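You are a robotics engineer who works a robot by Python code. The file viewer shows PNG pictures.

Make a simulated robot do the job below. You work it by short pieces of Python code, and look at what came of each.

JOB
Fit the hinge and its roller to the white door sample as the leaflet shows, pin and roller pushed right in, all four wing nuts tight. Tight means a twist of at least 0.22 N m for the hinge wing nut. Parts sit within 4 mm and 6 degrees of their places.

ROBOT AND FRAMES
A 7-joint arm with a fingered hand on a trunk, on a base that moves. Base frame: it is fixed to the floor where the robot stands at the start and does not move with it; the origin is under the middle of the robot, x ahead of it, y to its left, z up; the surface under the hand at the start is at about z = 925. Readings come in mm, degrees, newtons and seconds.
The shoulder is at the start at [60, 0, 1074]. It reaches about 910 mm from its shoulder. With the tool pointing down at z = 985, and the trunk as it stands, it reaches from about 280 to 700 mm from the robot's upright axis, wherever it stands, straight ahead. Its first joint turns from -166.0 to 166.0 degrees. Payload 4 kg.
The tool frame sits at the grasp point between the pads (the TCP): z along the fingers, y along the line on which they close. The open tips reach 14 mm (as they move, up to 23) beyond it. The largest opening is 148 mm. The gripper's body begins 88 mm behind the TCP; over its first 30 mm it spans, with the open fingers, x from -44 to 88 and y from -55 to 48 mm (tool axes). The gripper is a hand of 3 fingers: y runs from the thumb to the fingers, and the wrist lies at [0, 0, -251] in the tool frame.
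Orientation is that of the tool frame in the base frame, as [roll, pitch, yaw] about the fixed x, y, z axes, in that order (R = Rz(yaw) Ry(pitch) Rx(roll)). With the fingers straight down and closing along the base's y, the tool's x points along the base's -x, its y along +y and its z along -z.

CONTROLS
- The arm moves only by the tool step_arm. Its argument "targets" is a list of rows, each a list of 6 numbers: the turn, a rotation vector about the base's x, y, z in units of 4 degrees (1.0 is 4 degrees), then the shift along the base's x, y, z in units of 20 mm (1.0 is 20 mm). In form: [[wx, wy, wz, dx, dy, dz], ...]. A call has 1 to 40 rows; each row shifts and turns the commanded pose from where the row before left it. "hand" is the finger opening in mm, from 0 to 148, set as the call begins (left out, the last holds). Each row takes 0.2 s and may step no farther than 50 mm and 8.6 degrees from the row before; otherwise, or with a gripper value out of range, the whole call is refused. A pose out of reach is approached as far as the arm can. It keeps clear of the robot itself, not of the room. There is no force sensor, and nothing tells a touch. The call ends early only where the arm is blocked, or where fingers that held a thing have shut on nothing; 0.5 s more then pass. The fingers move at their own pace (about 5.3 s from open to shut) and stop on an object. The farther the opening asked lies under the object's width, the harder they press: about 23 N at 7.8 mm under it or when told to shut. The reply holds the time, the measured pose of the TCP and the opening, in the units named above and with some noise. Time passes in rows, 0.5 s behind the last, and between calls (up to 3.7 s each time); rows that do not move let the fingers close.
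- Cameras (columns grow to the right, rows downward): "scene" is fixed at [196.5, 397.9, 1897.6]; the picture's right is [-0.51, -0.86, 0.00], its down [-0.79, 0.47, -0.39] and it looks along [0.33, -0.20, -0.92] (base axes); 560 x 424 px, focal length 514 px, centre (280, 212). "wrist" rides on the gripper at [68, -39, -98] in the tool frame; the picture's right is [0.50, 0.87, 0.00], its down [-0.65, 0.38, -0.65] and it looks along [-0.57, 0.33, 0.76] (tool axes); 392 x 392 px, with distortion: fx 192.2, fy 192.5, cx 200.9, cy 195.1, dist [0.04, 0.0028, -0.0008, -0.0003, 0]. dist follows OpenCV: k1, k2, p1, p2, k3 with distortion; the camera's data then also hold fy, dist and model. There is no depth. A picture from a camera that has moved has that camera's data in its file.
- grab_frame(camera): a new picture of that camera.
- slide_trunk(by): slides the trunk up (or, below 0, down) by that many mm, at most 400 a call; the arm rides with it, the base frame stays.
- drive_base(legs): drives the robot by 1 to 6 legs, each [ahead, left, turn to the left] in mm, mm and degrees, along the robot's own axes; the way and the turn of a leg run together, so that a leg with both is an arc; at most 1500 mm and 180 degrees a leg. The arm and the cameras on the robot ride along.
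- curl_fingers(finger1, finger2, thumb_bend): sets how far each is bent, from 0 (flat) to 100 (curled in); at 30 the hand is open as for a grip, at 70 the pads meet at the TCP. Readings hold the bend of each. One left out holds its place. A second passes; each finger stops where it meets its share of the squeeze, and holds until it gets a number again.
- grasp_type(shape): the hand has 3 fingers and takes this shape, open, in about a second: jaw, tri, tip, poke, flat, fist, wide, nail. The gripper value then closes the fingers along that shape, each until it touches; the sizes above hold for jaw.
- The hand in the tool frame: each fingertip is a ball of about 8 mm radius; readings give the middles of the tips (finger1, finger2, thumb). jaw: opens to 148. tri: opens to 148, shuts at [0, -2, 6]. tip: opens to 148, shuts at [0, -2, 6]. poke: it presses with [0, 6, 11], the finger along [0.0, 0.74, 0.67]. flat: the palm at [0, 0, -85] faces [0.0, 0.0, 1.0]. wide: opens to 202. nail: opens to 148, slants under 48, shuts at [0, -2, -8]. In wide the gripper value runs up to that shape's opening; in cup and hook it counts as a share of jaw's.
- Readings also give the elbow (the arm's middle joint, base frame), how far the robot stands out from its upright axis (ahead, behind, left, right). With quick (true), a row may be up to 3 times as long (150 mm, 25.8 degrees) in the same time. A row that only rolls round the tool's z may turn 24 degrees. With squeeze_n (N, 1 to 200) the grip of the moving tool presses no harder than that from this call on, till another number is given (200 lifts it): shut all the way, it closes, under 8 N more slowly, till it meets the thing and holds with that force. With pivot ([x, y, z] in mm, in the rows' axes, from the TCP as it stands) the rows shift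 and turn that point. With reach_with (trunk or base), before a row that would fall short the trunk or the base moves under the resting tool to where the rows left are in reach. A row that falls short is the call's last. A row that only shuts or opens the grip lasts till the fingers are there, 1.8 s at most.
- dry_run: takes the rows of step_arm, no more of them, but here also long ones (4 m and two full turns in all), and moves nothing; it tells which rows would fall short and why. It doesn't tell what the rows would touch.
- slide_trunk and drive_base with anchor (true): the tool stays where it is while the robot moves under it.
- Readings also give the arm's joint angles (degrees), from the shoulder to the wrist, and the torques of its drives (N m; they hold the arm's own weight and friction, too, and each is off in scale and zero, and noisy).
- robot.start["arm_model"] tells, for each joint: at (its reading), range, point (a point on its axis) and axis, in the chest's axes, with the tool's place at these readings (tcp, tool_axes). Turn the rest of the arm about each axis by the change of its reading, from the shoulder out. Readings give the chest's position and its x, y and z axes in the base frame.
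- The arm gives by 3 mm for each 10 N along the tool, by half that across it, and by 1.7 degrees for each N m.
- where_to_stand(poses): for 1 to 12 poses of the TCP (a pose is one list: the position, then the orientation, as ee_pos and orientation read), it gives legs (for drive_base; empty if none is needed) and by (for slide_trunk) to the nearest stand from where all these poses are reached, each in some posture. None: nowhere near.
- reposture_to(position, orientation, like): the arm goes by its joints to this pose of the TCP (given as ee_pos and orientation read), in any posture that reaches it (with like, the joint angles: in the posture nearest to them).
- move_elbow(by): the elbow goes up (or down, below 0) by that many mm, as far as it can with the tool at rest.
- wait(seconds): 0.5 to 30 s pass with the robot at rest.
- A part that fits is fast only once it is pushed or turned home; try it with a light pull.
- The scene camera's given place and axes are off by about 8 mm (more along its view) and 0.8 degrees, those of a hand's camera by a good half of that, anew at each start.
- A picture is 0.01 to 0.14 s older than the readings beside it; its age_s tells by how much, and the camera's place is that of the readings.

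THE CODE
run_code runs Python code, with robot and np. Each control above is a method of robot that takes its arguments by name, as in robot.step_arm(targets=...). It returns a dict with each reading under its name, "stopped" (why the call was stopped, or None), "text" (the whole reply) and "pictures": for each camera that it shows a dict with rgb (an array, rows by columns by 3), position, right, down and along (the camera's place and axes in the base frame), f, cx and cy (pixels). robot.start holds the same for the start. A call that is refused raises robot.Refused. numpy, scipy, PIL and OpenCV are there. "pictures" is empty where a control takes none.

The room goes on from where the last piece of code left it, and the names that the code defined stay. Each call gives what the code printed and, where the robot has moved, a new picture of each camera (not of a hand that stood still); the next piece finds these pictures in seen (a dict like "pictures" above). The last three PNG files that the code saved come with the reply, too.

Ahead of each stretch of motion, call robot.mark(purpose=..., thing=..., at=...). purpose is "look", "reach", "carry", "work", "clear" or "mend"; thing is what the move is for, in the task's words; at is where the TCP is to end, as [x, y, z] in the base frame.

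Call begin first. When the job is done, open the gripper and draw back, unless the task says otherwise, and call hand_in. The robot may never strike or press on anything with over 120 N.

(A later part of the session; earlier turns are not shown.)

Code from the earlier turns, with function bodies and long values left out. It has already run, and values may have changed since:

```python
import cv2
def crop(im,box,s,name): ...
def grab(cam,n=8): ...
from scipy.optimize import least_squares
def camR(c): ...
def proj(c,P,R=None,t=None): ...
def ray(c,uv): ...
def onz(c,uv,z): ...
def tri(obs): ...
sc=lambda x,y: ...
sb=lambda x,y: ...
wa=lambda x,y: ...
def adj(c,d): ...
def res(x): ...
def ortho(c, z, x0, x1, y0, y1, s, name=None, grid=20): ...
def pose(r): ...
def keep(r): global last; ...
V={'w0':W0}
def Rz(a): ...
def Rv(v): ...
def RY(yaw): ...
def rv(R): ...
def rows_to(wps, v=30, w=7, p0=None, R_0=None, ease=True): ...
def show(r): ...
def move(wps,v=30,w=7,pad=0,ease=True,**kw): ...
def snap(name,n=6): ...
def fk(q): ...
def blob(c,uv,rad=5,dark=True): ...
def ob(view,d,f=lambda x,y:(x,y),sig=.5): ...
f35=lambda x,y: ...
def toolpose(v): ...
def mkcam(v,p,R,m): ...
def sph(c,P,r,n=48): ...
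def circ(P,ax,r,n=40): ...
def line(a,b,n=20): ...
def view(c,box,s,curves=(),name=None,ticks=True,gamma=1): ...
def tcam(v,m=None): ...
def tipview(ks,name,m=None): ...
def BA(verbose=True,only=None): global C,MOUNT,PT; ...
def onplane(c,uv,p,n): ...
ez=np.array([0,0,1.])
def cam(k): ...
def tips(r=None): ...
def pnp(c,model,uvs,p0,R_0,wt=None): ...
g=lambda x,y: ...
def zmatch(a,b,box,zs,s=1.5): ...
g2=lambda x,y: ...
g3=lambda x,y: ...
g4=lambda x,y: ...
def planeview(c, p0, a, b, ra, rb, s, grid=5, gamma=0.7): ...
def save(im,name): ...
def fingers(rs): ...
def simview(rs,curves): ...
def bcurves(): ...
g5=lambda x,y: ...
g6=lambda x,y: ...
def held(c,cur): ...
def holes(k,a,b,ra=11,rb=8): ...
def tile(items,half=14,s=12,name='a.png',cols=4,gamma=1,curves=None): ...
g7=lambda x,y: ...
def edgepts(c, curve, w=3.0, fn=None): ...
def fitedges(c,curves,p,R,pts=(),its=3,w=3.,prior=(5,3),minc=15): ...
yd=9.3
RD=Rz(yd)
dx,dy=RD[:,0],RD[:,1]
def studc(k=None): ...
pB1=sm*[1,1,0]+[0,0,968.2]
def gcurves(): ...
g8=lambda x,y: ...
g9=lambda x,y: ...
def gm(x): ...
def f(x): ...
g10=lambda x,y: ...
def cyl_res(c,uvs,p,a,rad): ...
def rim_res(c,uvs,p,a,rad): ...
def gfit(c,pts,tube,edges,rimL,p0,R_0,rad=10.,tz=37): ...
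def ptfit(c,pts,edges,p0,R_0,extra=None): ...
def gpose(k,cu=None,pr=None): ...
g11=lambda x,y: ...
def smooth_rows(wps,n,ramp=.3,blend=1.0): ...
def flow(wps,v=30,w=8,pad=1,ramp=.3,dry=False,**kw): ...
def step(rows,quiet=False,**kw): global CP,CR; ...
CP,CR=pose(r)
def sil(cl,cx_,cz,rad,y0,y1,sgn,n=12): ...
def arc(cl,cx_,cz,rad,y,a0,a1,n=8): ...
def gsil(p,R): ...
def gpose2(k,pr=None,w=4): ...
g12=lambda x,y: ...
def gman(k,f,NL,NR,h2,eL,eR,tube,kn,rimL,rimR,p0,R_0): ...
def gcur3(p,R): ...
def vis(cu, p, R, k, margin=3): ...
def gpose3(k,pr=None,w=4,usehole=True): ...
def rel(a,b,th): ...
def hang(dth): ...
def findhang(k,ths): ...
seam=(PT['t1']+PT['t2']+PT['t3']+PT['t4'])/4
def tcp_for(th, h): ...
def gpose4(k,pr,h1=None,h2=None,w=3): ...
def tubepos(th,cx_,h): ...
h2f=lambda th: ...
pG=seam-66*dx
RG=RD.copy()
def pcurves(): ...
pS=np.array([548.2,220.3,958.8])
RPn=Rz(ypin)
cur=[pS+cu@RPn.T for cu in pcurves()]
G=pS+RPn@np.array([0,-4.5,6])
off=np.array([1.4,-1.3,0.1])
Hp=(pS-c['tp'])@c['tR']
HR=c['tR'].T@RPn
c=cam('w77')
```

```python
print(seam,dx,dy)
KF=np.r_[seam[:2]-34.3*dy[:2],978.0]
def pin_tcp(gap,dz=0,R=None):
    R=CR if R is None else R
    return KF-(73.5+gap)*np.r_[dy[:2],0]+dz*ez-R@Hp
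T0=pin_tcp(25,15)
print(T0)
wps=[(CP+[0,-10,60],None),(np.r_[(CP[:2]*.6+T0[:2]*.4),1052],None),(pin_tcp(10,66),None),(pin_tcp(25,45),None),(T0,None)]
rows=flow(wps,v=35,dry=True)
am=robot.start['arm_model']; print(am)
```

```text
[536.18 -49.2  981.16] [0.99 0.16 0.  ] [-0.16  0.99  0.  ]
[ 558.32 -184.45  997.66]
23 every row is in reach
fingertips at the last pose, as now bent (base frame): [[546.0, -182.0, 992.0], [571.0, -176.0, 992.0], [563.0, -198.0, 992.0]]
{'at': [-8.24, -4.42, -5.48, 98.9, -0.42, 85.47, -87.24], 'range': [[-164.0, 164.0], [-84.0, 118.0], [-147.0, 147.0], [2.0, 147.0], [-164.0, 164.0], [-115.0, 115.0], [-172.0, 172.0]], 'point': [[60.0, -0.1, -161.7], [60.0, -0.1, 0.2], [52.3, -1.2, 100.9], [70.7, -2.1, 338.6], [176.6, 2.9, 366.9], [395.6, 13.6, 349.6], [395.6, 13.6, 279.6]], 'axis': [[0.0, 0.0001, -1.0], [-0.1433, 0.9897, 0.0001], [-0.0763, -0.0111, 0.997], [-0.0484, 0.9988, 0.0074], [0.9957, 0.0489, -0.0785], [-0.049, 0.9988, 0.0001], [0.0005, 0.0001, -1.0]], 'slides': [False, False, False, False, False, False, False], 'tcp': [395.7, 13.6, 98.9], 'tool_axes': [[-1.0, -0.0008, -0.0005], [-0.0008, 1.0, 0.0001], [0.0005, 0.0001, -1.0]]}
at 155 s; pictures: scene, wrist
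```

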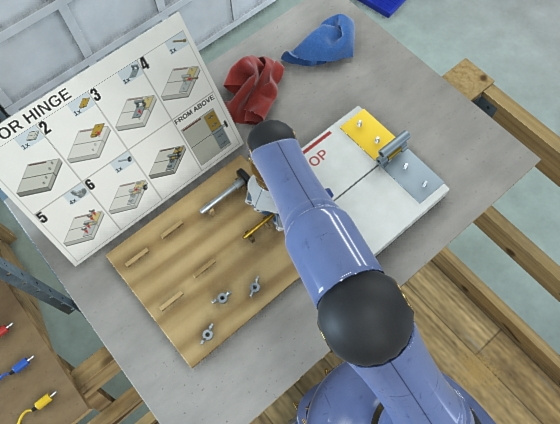

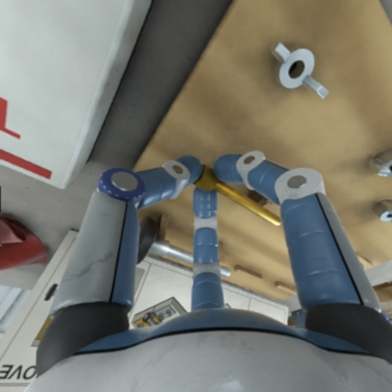

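```python
T0=pin_tcp(18,8)
wps=[(CP+[0,-12,45],None),(np.r_[(CP[:2]*.65+T0[:2]*.35),1050],None),(pin_tcp(0,66),None),(pin_tcp(20,50),None),(T0,None)]
robot.mark(purpose='carry',thing='hinge pin',at=[float(x) for x in T0])
r=flow(wps,v=32,pad=1)
snap('w78'); c=cam('w78')
kc=[circ(KF,dy,4.85,16),circ(KF,dy,9.3,24),circ(KF+29.3*ez,dy,5.65,16),circ(KF+29.3*ez,dy,9.35,24)]
view(c,(170,130,370,310),5,held(c,pcurves())+kc,'a.png')
s=grab('scene',8); cs=dict(C['s']); cs['rgb']=s['rgb']
view(cs,(360,80,480,180),8,held(c,pcurves())+kc,'b.png')
```

```text
t 159.7 stop None | pos [ 557.6 -179.1  991.7] err [ 0.41 -1.56  1.04] rerr [0.41 0.02 0.1 ] | gap 13.1 bend [67.0, 66.0, 67.0] 
   tips [[11.3, 6.9, 4.8], [-14.3, 5.9, 6.6], [0.1, -13.0, 4.2]] 
   q [26.5, 55.6, -34.7, 45.6, 28.4, 85.1, -156.9] tq [-0.42, -27.64, -2.26, -6.13, 0.01, -0.13, -0.05]
at 160 s; pictures: scene, wrist, a.png, b.png
```

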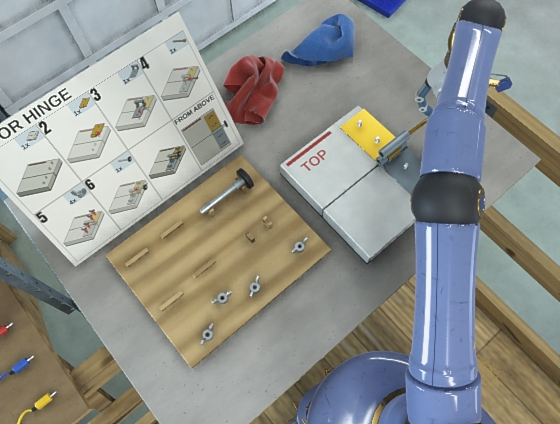

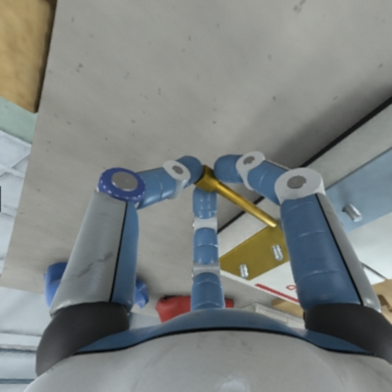

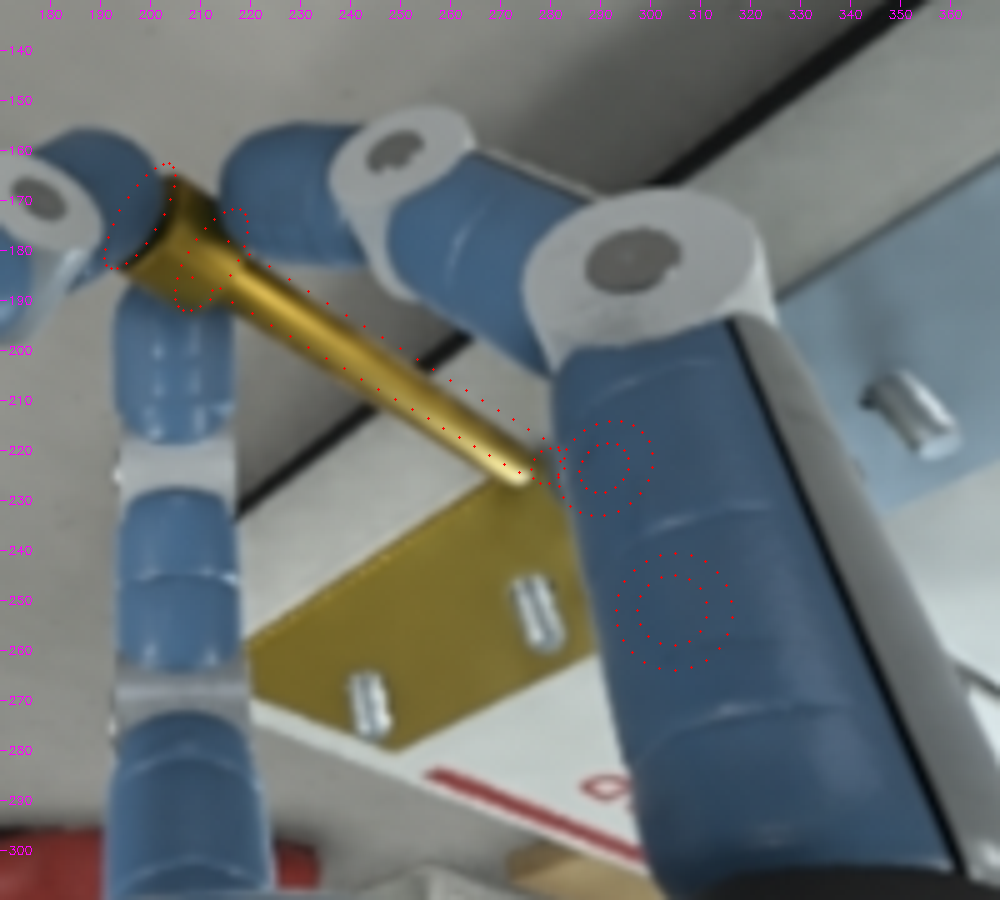

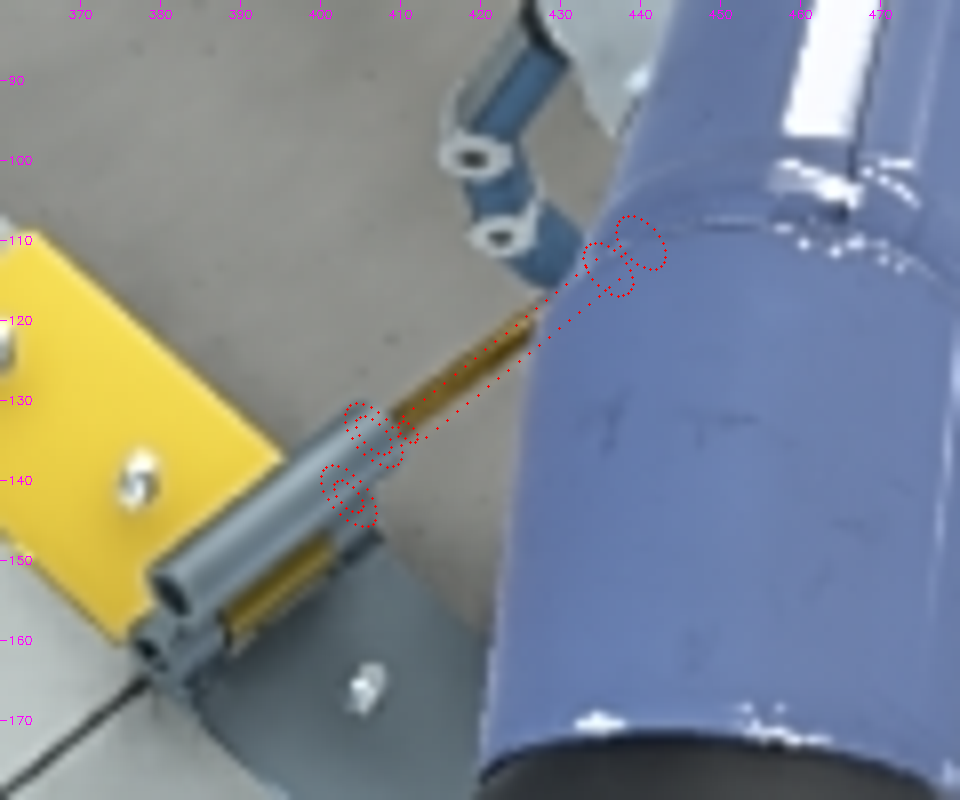

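```python
ims=[]
for k in ('w76','w78'):
    c=cam(k); ims.append(view(c,(185,155,290,235),9,(),None))
save(np.vstack(ims),'a.png')
```

```text
at 160 s; pictures: a.png
```

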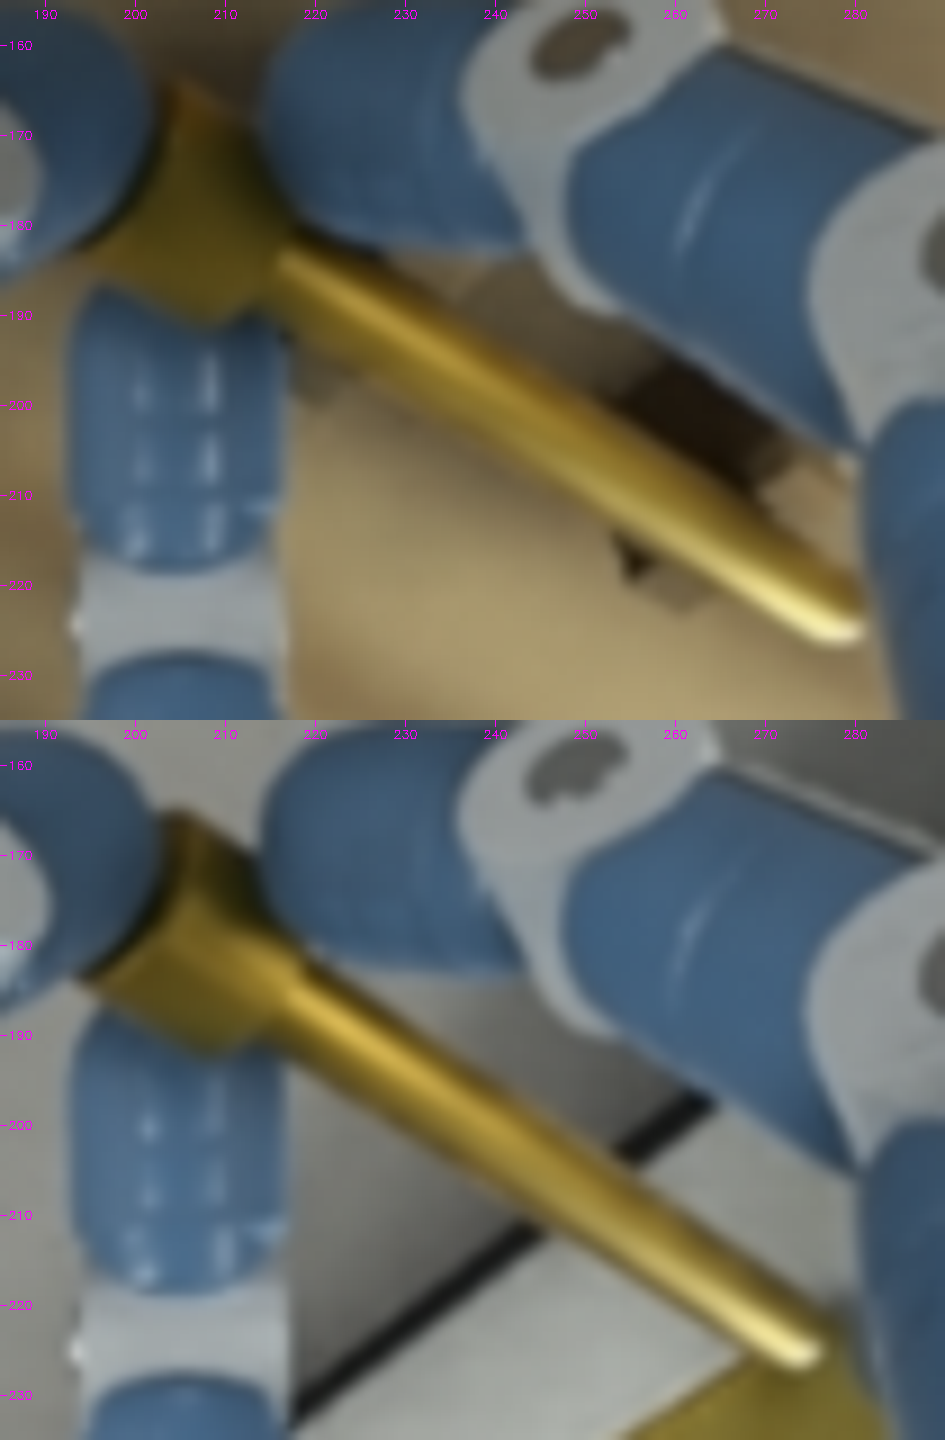

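```python
Hp0,HR0=Hp.copy(),HR.copy()
def hilite(k,uv,rad=5):
    g=V[k]['rgb'][...,2]*0+V[k]['rgb'].mean(2);u,v=int(uv[0]),int(uv[1])
    return g[v-rad:v+rad+1,u-rad:u+rad+1].round().astype(int)
ct=tcam(V['w76'])
def pinfit(dh,dt):
    h0=proj(ct,Hp0+HR0@[0,-6,0])[0]; t0=proj(ct,Hp0+HR0@[0,72,0])[0]
    def mk(x):
        R=HR0@Rv([x[3],0,x[4]]); p=Hp0+HR0@([0,-6,0]+x[:3])+R@[0,6,0]; return p,R
    def f(x):
        p,R=mk(x)
        return np.r_[(proj(ct,p+R@[0,-6,0])[0]-h0-dh)/.2,(proj(ct,p+R@[0,72,0])[0]-t0-dt)/.2,x[0]/.3,x[1]/.3]
    o=least_squares(f,np.zeros(5)); print('shift',o.x[:3],'pitch,yaw',o.x[3:],'sd',np.sqrt(np.diag(np.linalg.inv(o.jac.T@o.jac)))); return mk(o.x)
Hp,HR=pinfit(np.array([-.1,1.3]),np.array([-4.55,.45]))
c=cam('w78'); tipw=c['tp']+c['tR']@(Hp+HR@[0,73.5,0]); print('tip rel bore',(tipw-KF)@RD,'dir',RD.T@c['tR']@HR[:,1])
a=view(c,(220,180,380,300),6,held(c,pcurves())+kc+studc()+[pB1+cu@RD.T for cu in bcurves()[:4]])
b=view(cs,(370,100,450,170),12,held(c,pcurves())+kc+[circ(KF+68.6*dy,dy,4.85,16),circ(KF+68.6*dy+29.3*ez,dy,5.65,16)]+studc())
save(a,'a.png');save(b,'b.png')
```

```text
shift [ 0.06 -0.07  1.47] pitch,yaw [-2.54 -2.76] sd [0.24 0.21 0.46 0.28 0.18]
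tip rel bore [  4.61 -19.66   6.93] dir [ 0.05  1.   -0.04]
at 160 s; pictures: a.png, b.png
```

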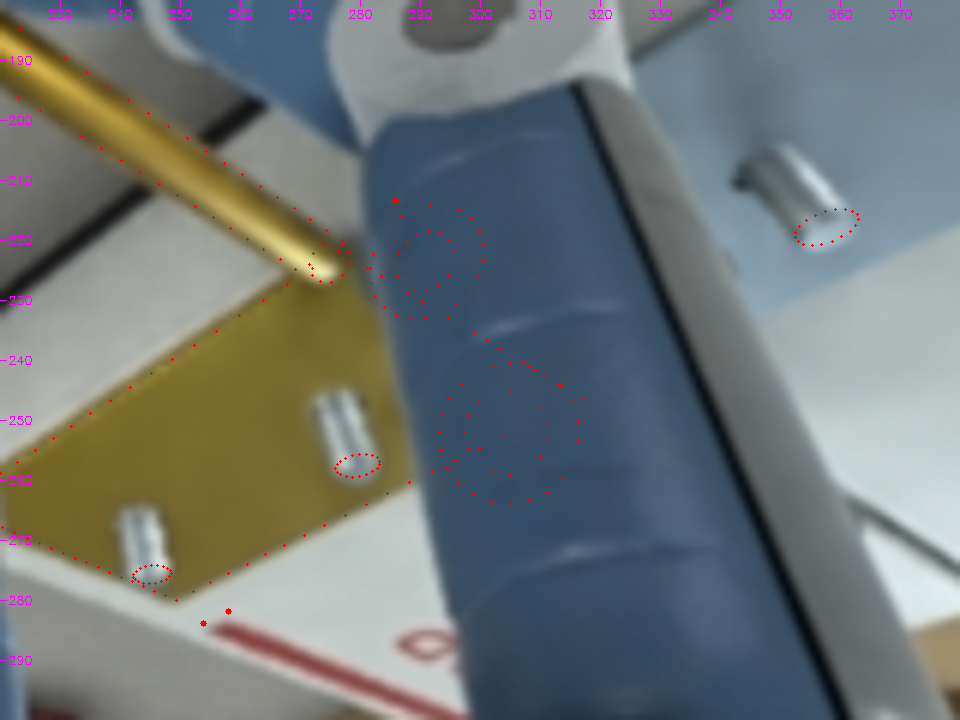

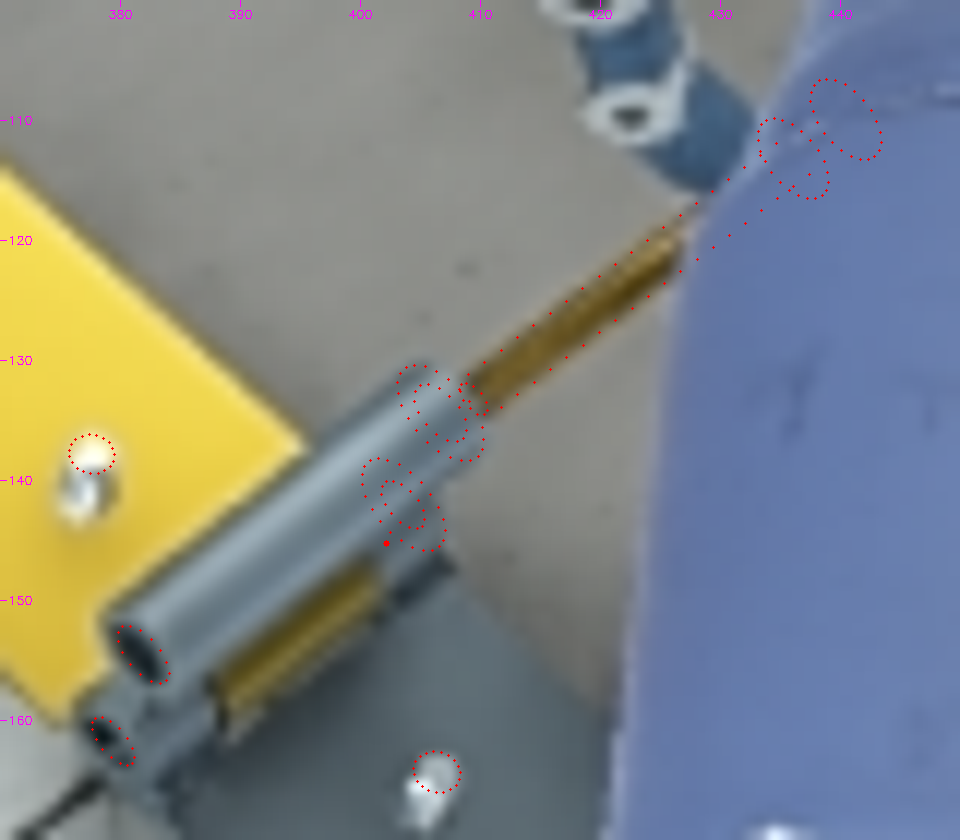

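```python
KF[2]=978.3
def align(a,b):
    n=np.cross(a,b); return Rv(np.degrees(np.arcsin(np.linalg.norm(n)))*n/max(np.linalg.norm(n),1e-9))
c=cam('w78'); offp=c['tp']-CP; offR=c['tR']@CR.T
Rn=align(c['tR']@HR[:,1],dy)@c['tR']
T1=pin_tcp(4,0,Rn)
print(T1,offp,rv(offR))
robot.mark(purpose='carry',thing='hinge pin',at=[float(x) for x in T1])
r=flow([(T1-offp,offR.T@Rn)],v=6,w=2,pad=1)
snap('w79'); c=cam('w79')
kc=[circ(KF,dy,4.85,16),circ(KF,dy,9.3,24),circ(KF+29.3*ez,dy,5.65,16),circ(KF+29.3*ez,dy,9.35,24)]
tipw=c['tp']+c['tR']@(Hp+HR@[0,73.5,0]); print('tip rel bore',(tipw-KF)@RD,'dir',RD.T@c['tR']@HR[:,1])
save(np.hstack([view(c,(245,195,305,255),12,held(c,pcurves())+kc),view(c,(245,195,305,255),12)]),'a.png')
s=grab('scene',8); cs=dict(C['s']); cs['rgb']=s['rgb']
view(cs,(370,100,450,170),12,held(c,pcurves())+kc,'b.png')
```

```text
[ 554.81 -163.85  981.54] [ 0.92 -1.32  0.92] [0.36 0.01 0.09]
t 160.8 stop None | pos [ 554.3 -164.8  980.2] err [ 0.4  -2.27 -0.41] rerr [ 0.08 -0.24 -0.08] | gap 13.1 bend [67.0, 66.0, 67.0] 
   tips [[11.3, 6.9, 4.8], [-14.3, 5.9, 6.6], [0.1, -13.0, 4.2]] 
   q [25.6, 54.4, -33.5, 49.8, 28.4, 84.0, -159.7] tq [-0.28, -27.23, -2.18, -6.79, 0.11, -0.01, -0.08]
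tip rel bore [ 0.09 -4.61 -1.53] dir [ 0.    1.   -0.01]
at 161 s; pictures: scene, wrist, a.png, b.png
```

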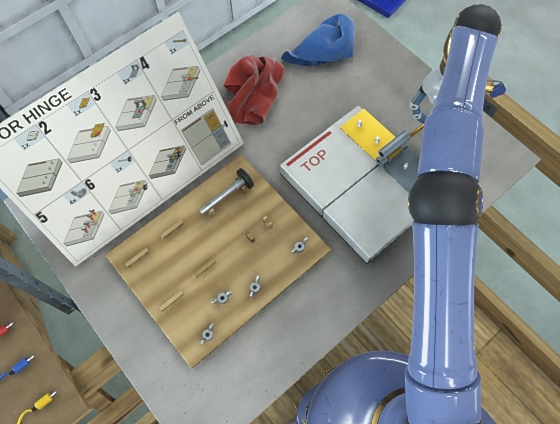

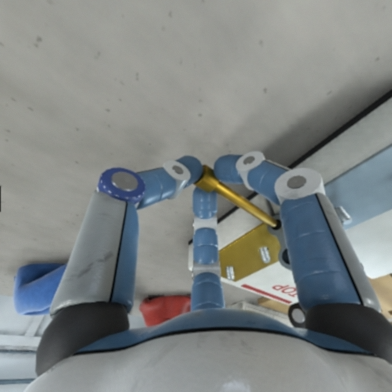

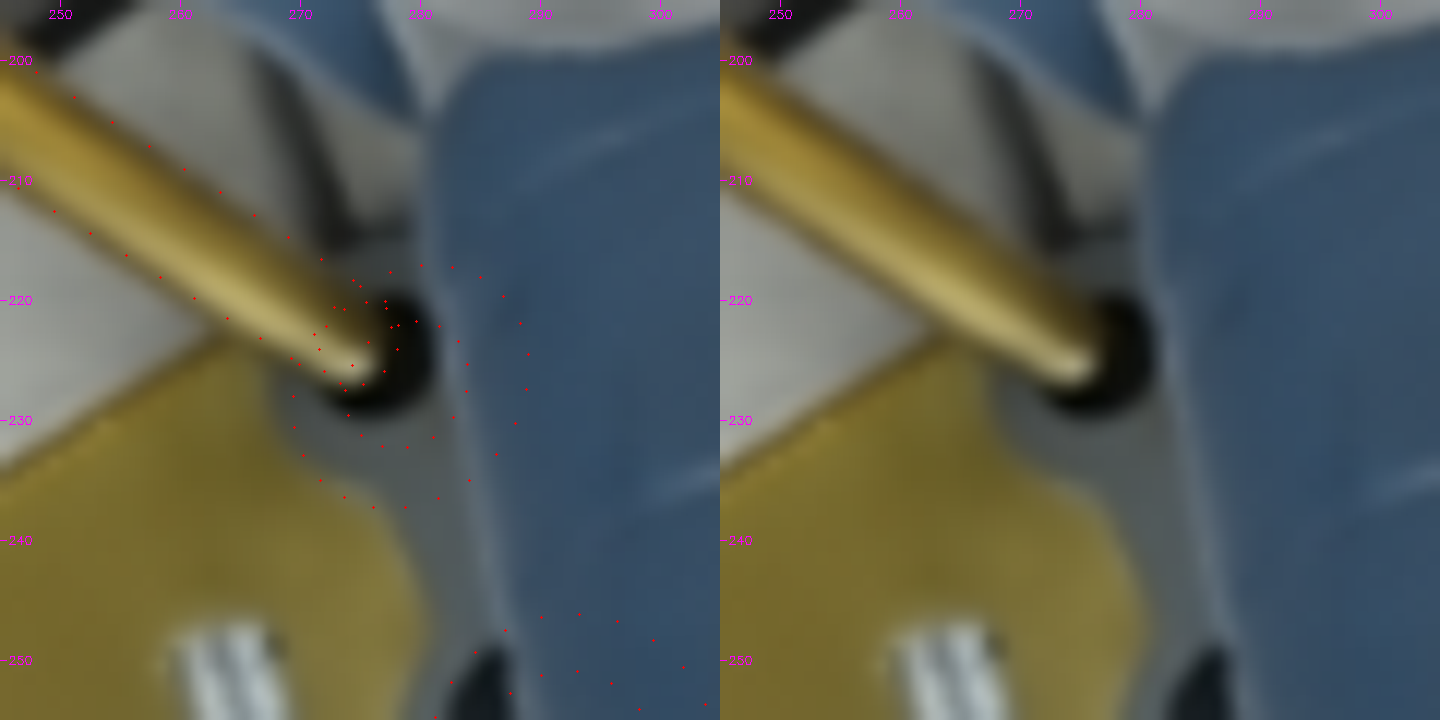

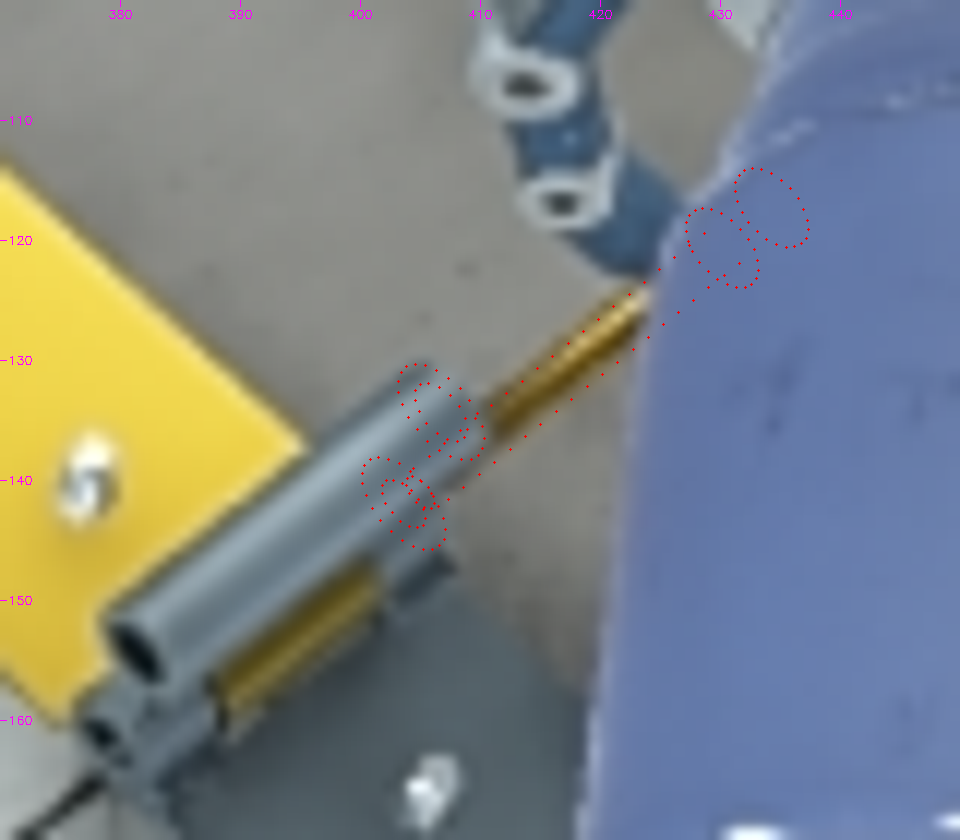

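```python
cur2=kc+studc()+[pB1+cu@RD.T for cu in bcurves()[:4]]+[pG+cu@RG.T for cu in gcurves()[:4]]
a=view(c,(210,160,380,300),8,cur2,gamma=.7); save(a,'a.png')
print(pG,rv(RG),pB1,(pG+RG@[66,-34.3,8]-KF)@RD,(pB1+RD@[-66,-34.3,8]-KF)@RD)
b=np.hstack([planeview(c,KF+k*dy,dx,ez,(-15,20),(-18,45),14) for k in (0,-2)]); save(b,'b.png')
```

```text
[471.05 -59.86 969.5 ] [0.  0.  9.3] [601.36 -38.63 968.2 ] [ 0.   0.  -0.8] [ 0.03 -0.11 -2.1 ]
at 161 s; pictures: a.png, b.png
```

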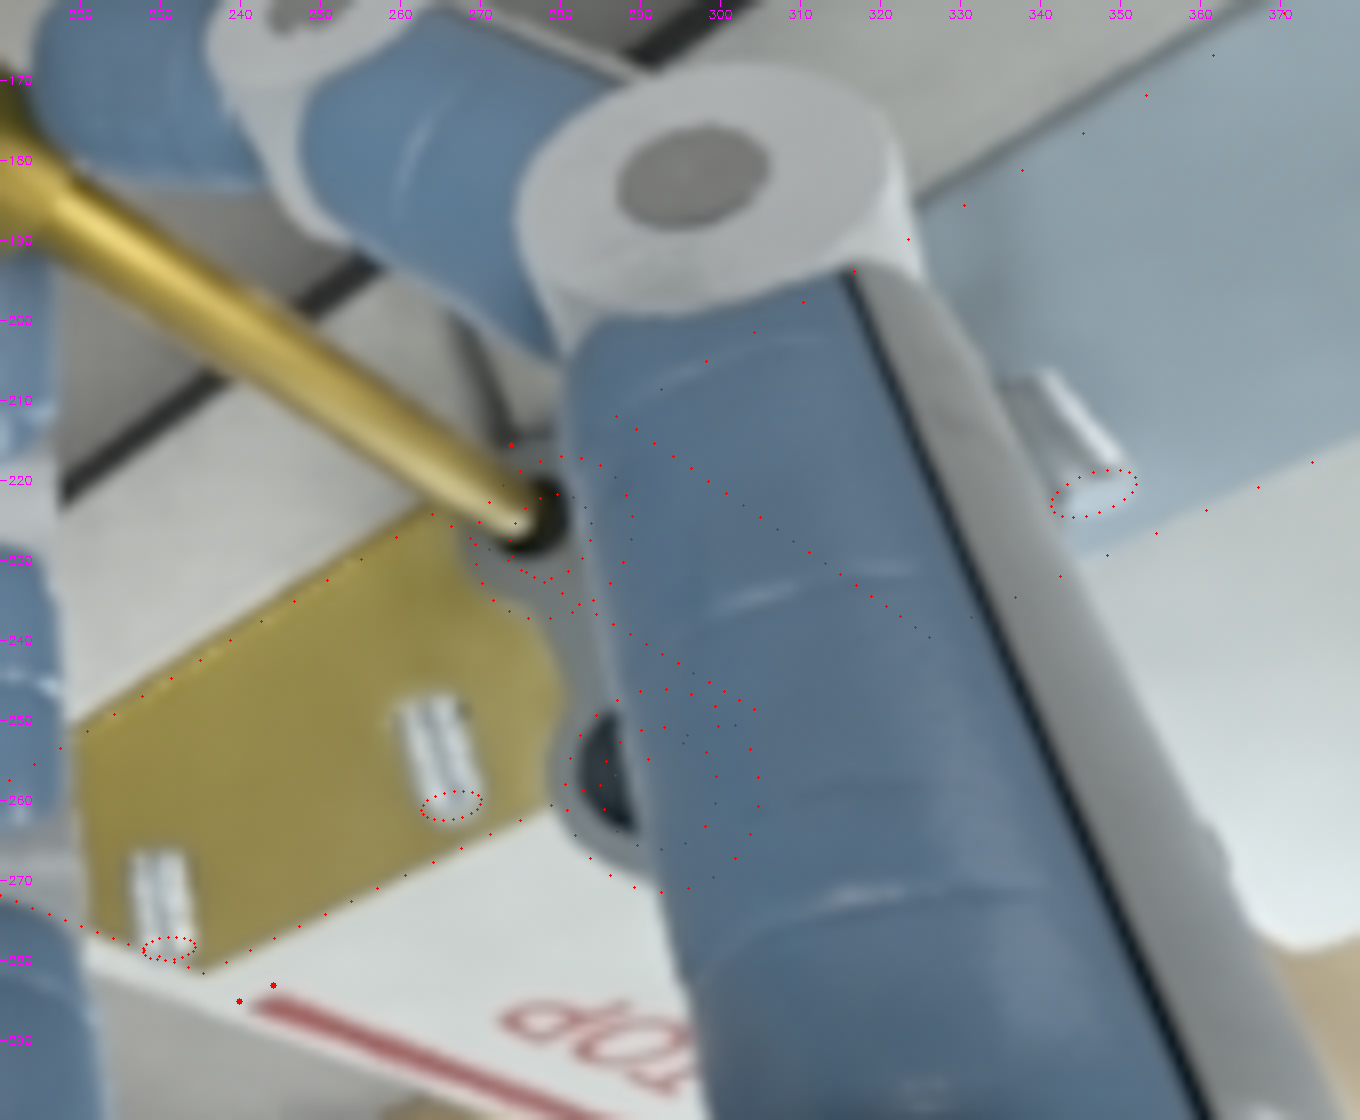

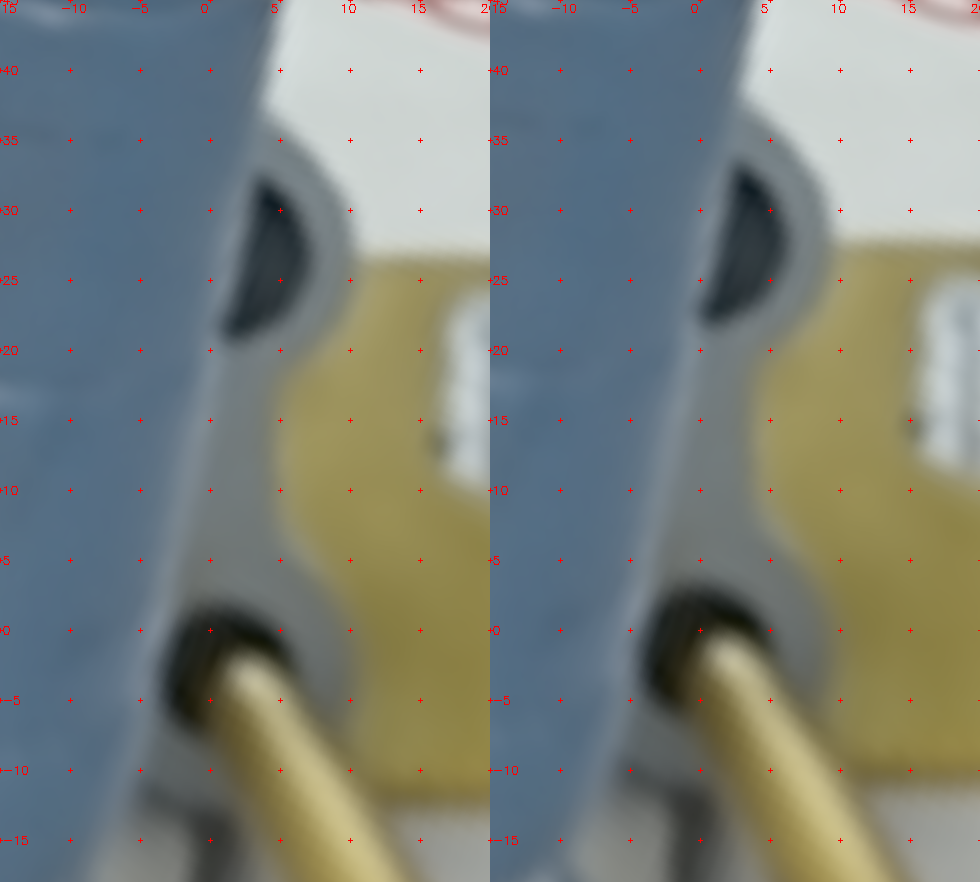

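```python
KF0=KF.copy(); KF=KF0-2*dy+0.4*dx-1.7*ez
kc=[circ(KF,dy,4.85,16),circ(KF,dy,9.3,24),circ(KF+29.4*ez,dy,5.65,16),circ(KF+29.4*ez,dy,9.35,24)]
def pinlook(name):
    global c
    snap(name); c=cam(name)
    tipw=c['tp']+c['tR']@(Hp+HR@[0,73.5,0]); print('tip rel bore',(tipw-KF)@RD,'dir',RD.T@c['tR']@HR[:,1]); print((tips()-KF)@RD)
    view(c,(160,140,320,290),7,held(c,pcurves())+kc,'a.png',gamma=.8)
T2=CP+26*dy+.3*dx
robot.mark(purpose='work',thing='hinge pin',at=[float(x) for x in CP+62*dy])
r=flow([(T2,None)],v=4,pad=0)
pinlook('w80')
```

```text
t 163.0 stop None | pos [ 551.9 -145.1  980.6] err [ 1.91 -8.28 -0.01] rerr [-0.33 -0.27 -0.29] | gap 14.0 bend [72.0, 71.0, 65.0] 
   tips [[5.0, 2.9, 1.7], [-10.5, 0.2, 0.9], [-0.1, -22.3, 8.2]] 
   q [21.9, 50.2, -33.8, 58.1, 27.0, 80.1, -159.6] tq [-5.02, -24.42, 2.24, -3.58, 1.78, 3.2, -0.16]
tip rel bore [-0.1  16.94  0.17] dir [ 0.01  1.   -0.01]
[[ -5.79 -58.78   2.36]
 [  9.94 -58.94   3.2 ]
 [  3.38 -82.54  -5.01]]
at 163 s; pictures: scene, wrist, a.png
```

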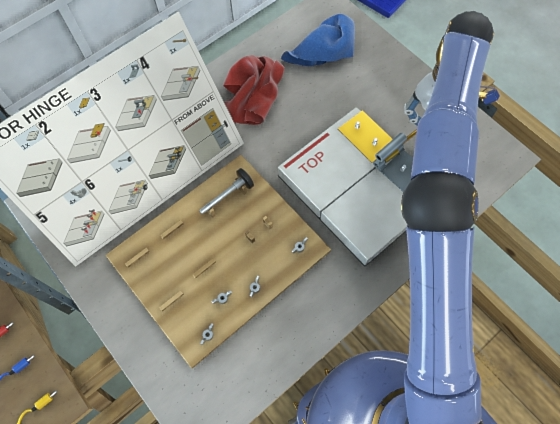

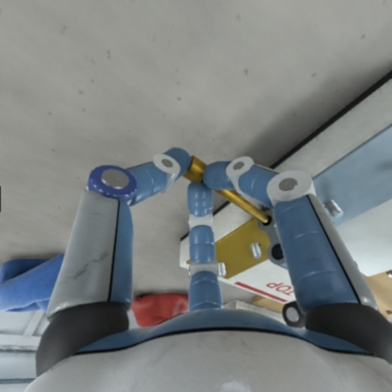

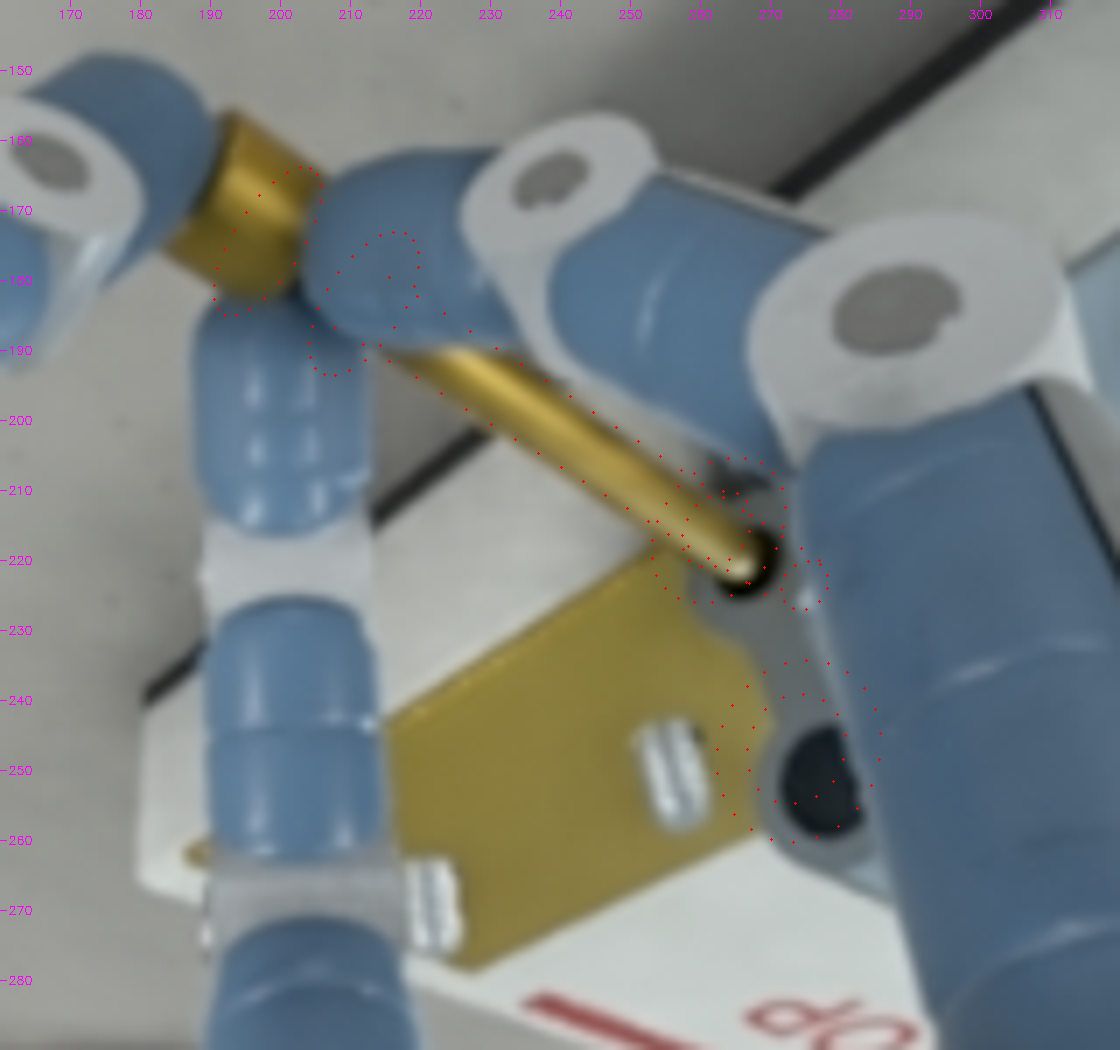

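```python
s=grab('scene',10); cs2=dict(C['s']); cs2['rgb']=s['rgb']
def shift2d(A,B,z,box):
    a=ortho(A,z,*box,2,grid=0).mean(2).astype(np.float32); b=ortho(B,z,*box,2,grid=0).mean(2).astype(np.float32)
    W=np.eye(2,3,dtype=np.float32); sh=cv2.phaseCorrelate(a-a.mean(),b-b.mean(),cv2.createHanningWindow(a.shape[::-1],cv2.CV_32F))[0]; W[:,2]=sh
    cc,W=cv2.findTransformECC(a,b,W,cv2.MOTION_EUCLIDEAN,(3,200,1e-7),None,3)
    def T(P):
        P=np.array(P,float); uv=np.array([(box[3]-P[1])*2-.5,(box[1]-P[0])*2-.5]); w=W[:,:2]@uv+W[:,2]
        return np.array([box[1]-(w[1]+.5)/2,box[3]-(w[0]+.5)/2,P[2]])
    ang=-np.degrees(np.arctan2(W[1,0],W[0,0])); print('cc',cc,'turn',ang); return T,ang
T,ang=shift2d(cs,cs2,967,(490,630,-15,135)); print((T(KF)-KF)@RD)
K2=T(KF)
b=np.hstack([planeview(cam(k),P,dx,ez,(-12,12),(-12,12),28,grid=2,gamma=.5) for k,P in (('w79',KF),('w80',K2))]); save(b,'b.png')
```

```text
cc 0.7553141265061533 turn -0.27011842
[-1.02 -3.67  0.  ]
at 163 s; pictures: b.png
```

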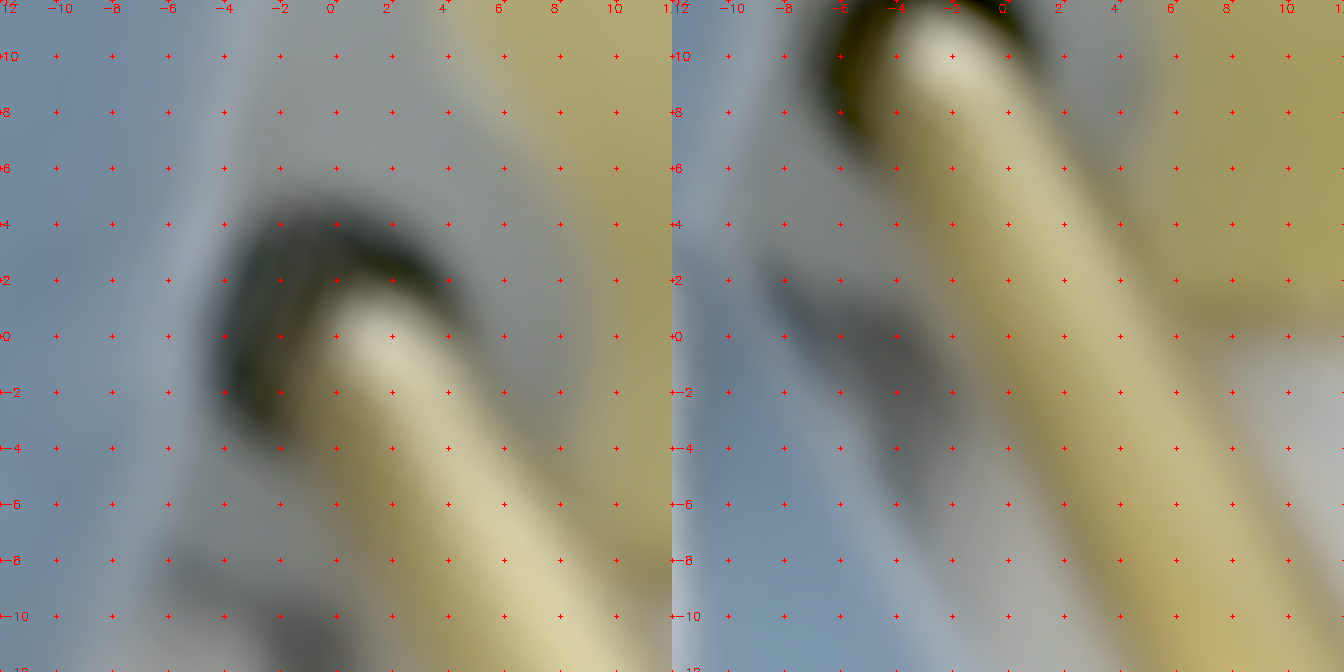

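```python
a=ortho(cs,967,420,680,-120,160,3.2);b=ortho(cs2,967,420,680,-120,160,3.2); save(np.hstack([a,b]),'a.png')
from scipy.ndimage import map_coordinates, gaussian_filter
def samp(c,P,sg=.7):
    uv=proj(c,P)-.5; return np.stack([map_coordinates(gaussian_filter(c['rgb'][...,i],sg),[uv[:,1],uv[:,0]],order=1) for i in range(3)],1)
def rigid(A,B,P,x0,piv,sgs=(2,.7)):
    x=np.array(x0,float)
    for sg in sgs:
        a=samp(A,P,sg)
        def f(x):
            b=samp(B,piv+(P-piv)@Rz(x[2]).T+[x[0],x[1],0],sg); return (b*a.mean()/b.mean()-a).ravel()/5
        o=least_squares(f,x,loss='cauchy',diff_step=None,jac='3-point'); x=o.x
    print('rigid',x,'med',np.median(abs(o.fun))*5); return x
gx,gy=np.meshgrid(np.arange(-20,118,1.5),np.arange(40,150,1.5))
Pd=np.r_[seam[:2],967]+np.outer(gx.ravel(),dx)+np.outer(gy.ravel(),dy)
gx,gy=np.meshgrid(np.arange(30,122,1.5),np.arange(-38,40,1.5))
Pd=np.vstack([Pd,np.r_[seam[:2],967]+np.outer(gx.ravel(),dx)+np.outer(gy.ravel(),dy)])
xs=rigid(cs,cs2,Pd,[-1,6,0],KF)
K2=KF+[xs[0],xs[1],0]
b=np.hstack([planeview(cam(k),P,dx,ez,(-12,12),(-12,12),28,grid=2,gamma=.6) for k,P in (('w79',KF),('w80',K2))]); save(b,'b.png')
```

```text
rigid [-1.54  6.26 -0.11] med 1.2146524407076669
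at 163 s; pictures: a.png, b.png
```

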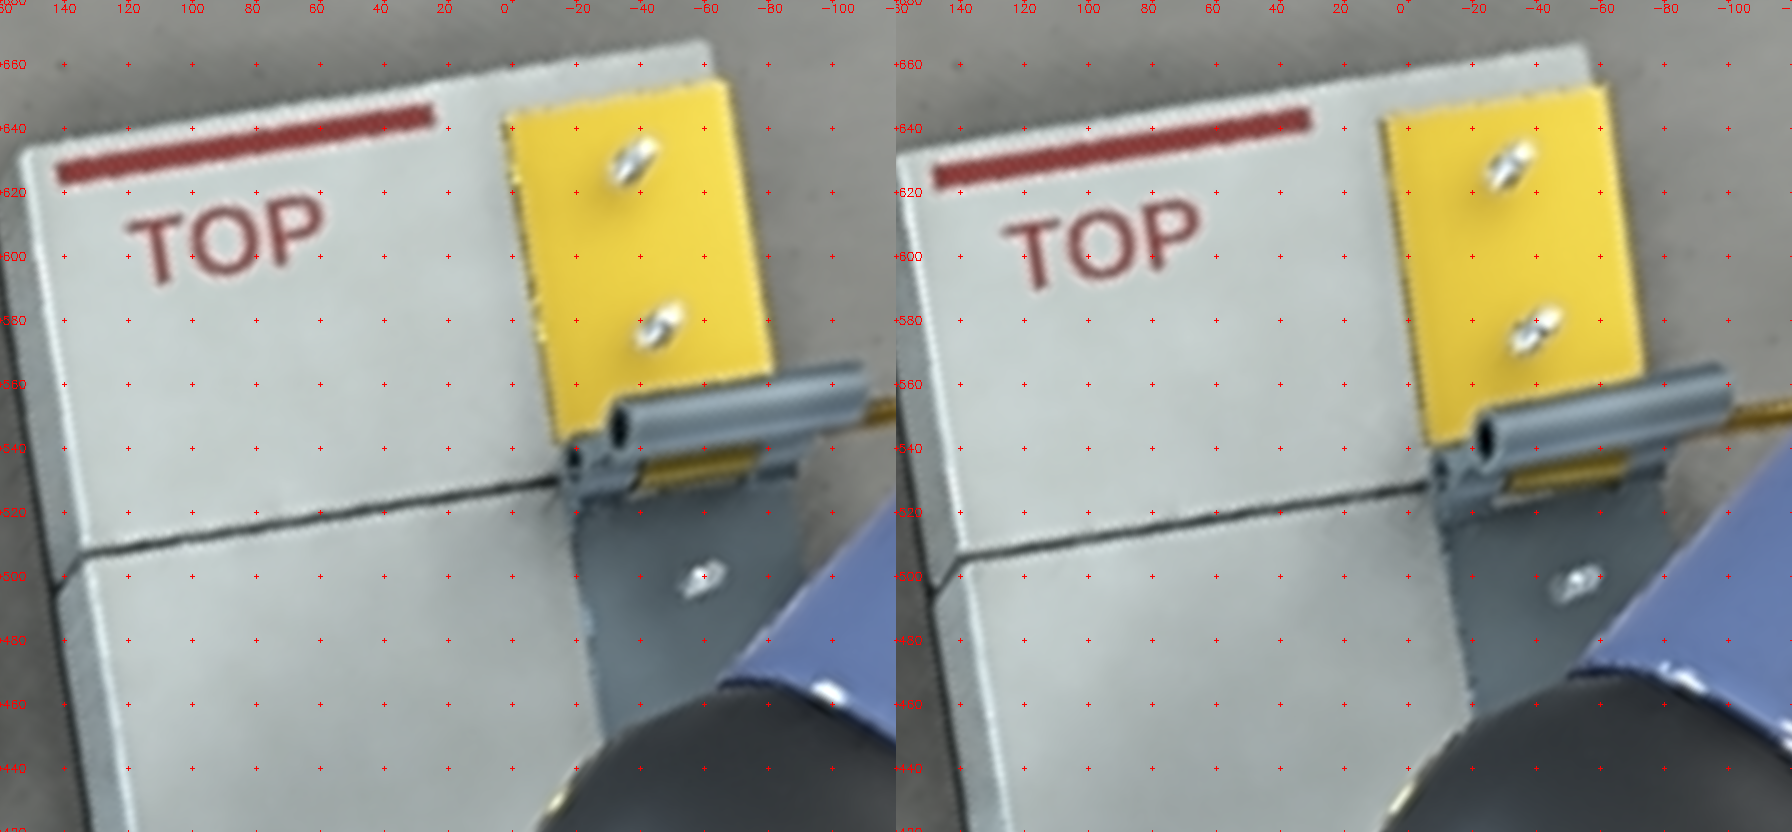

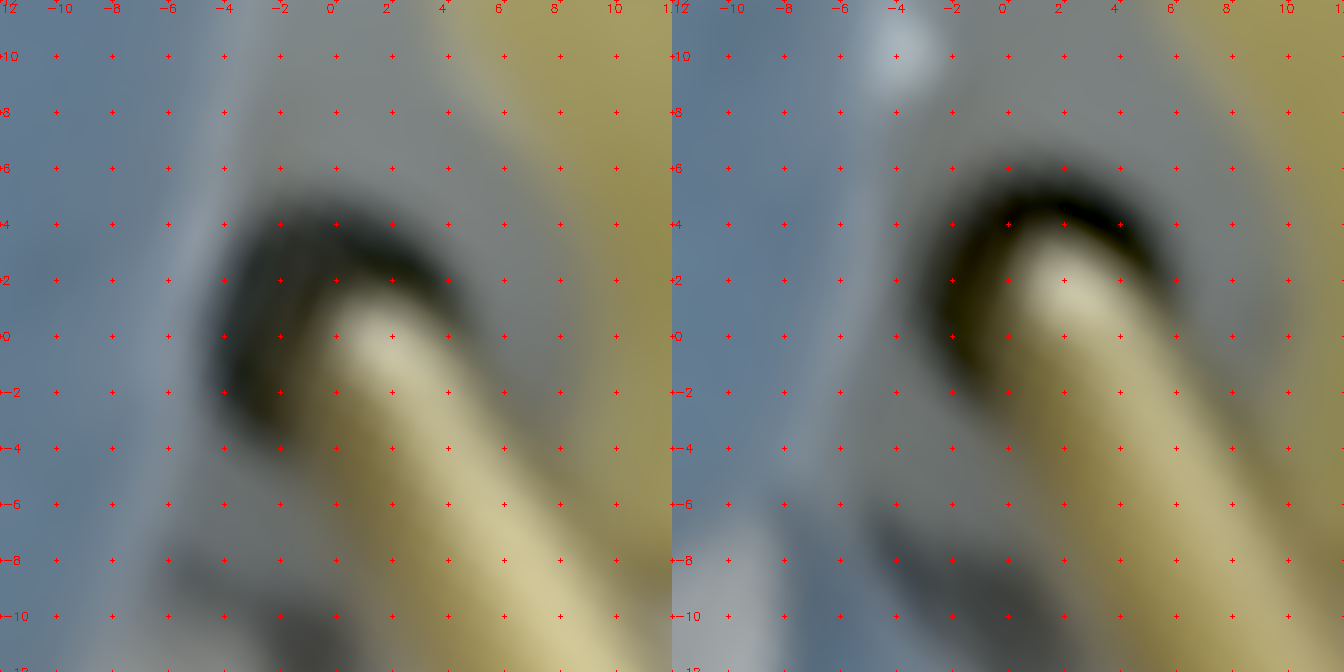

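```python
def move_door(x,piv):
    global seam,KF,pG,pB1,RG,RD,dx,dy,yd,kc
    Q=Rz(x[2]); T=lambda P:piv+Q@(P-piv)+[x[0],x[1],0]
    for k in ('t1','t2','t3','t4','r1','r2','seamR','dNR','dFR'): PT[k]=T(PT[k])
    seam,KF,pG,pB1=T(seam),T(KF),T(pG),T(pB1); RG=Q@RG; RD=Q@RD; dx=RD[:,0].copy(); dy=RD[:,1].copy(); yd+=x[2]
    kc=[circ(KF,dy,4.85,16),circ(KF,dy,9.3,24),circ(KF+29.4*ez,dy,5.65,16),circ(KF+29.4*ez,dy,9.35,24)]
csRef=cs2; move_door(xs,KF.copy())
robot.mark(purpose='mend',thing='hinge pin',at=[float(x) for x in CP-15*dy])
r=flow([(CP-11*dy+.5*ez,None)],v=3,pad=0)
pinlook('w81')
```

```text
t 164.4 stop None | pos [ 551.6 -148.9  980.4] err [-0.15 -1.22 -0.71] rerr [ 0.27 -0.17  0.02] | gap 13.4 bend [71.0, 70.0, 66.0] 
   tips [[5.9, 5.9, 3.4], [-10.7, 4.5, 2.6], [-0.6, -18.2, 7.4]] 
   q [23.5, 51.8, -33.1, 55.0, 27.4, 81.8, -159.8] tq [-0.56, -26.97, -2.44, -6.26, 0.06, -0.09, -0.08]
tip rel bore [0.2  7.   0.05] dir [-0.  1. -0.]
[[ -7.46 -66.05   0.62]
 [  9.13 -64.64   1.53]
 [  3.07 -88.47  -4.44]]
at 164 s; pictures: scene, wrist, a.png
```

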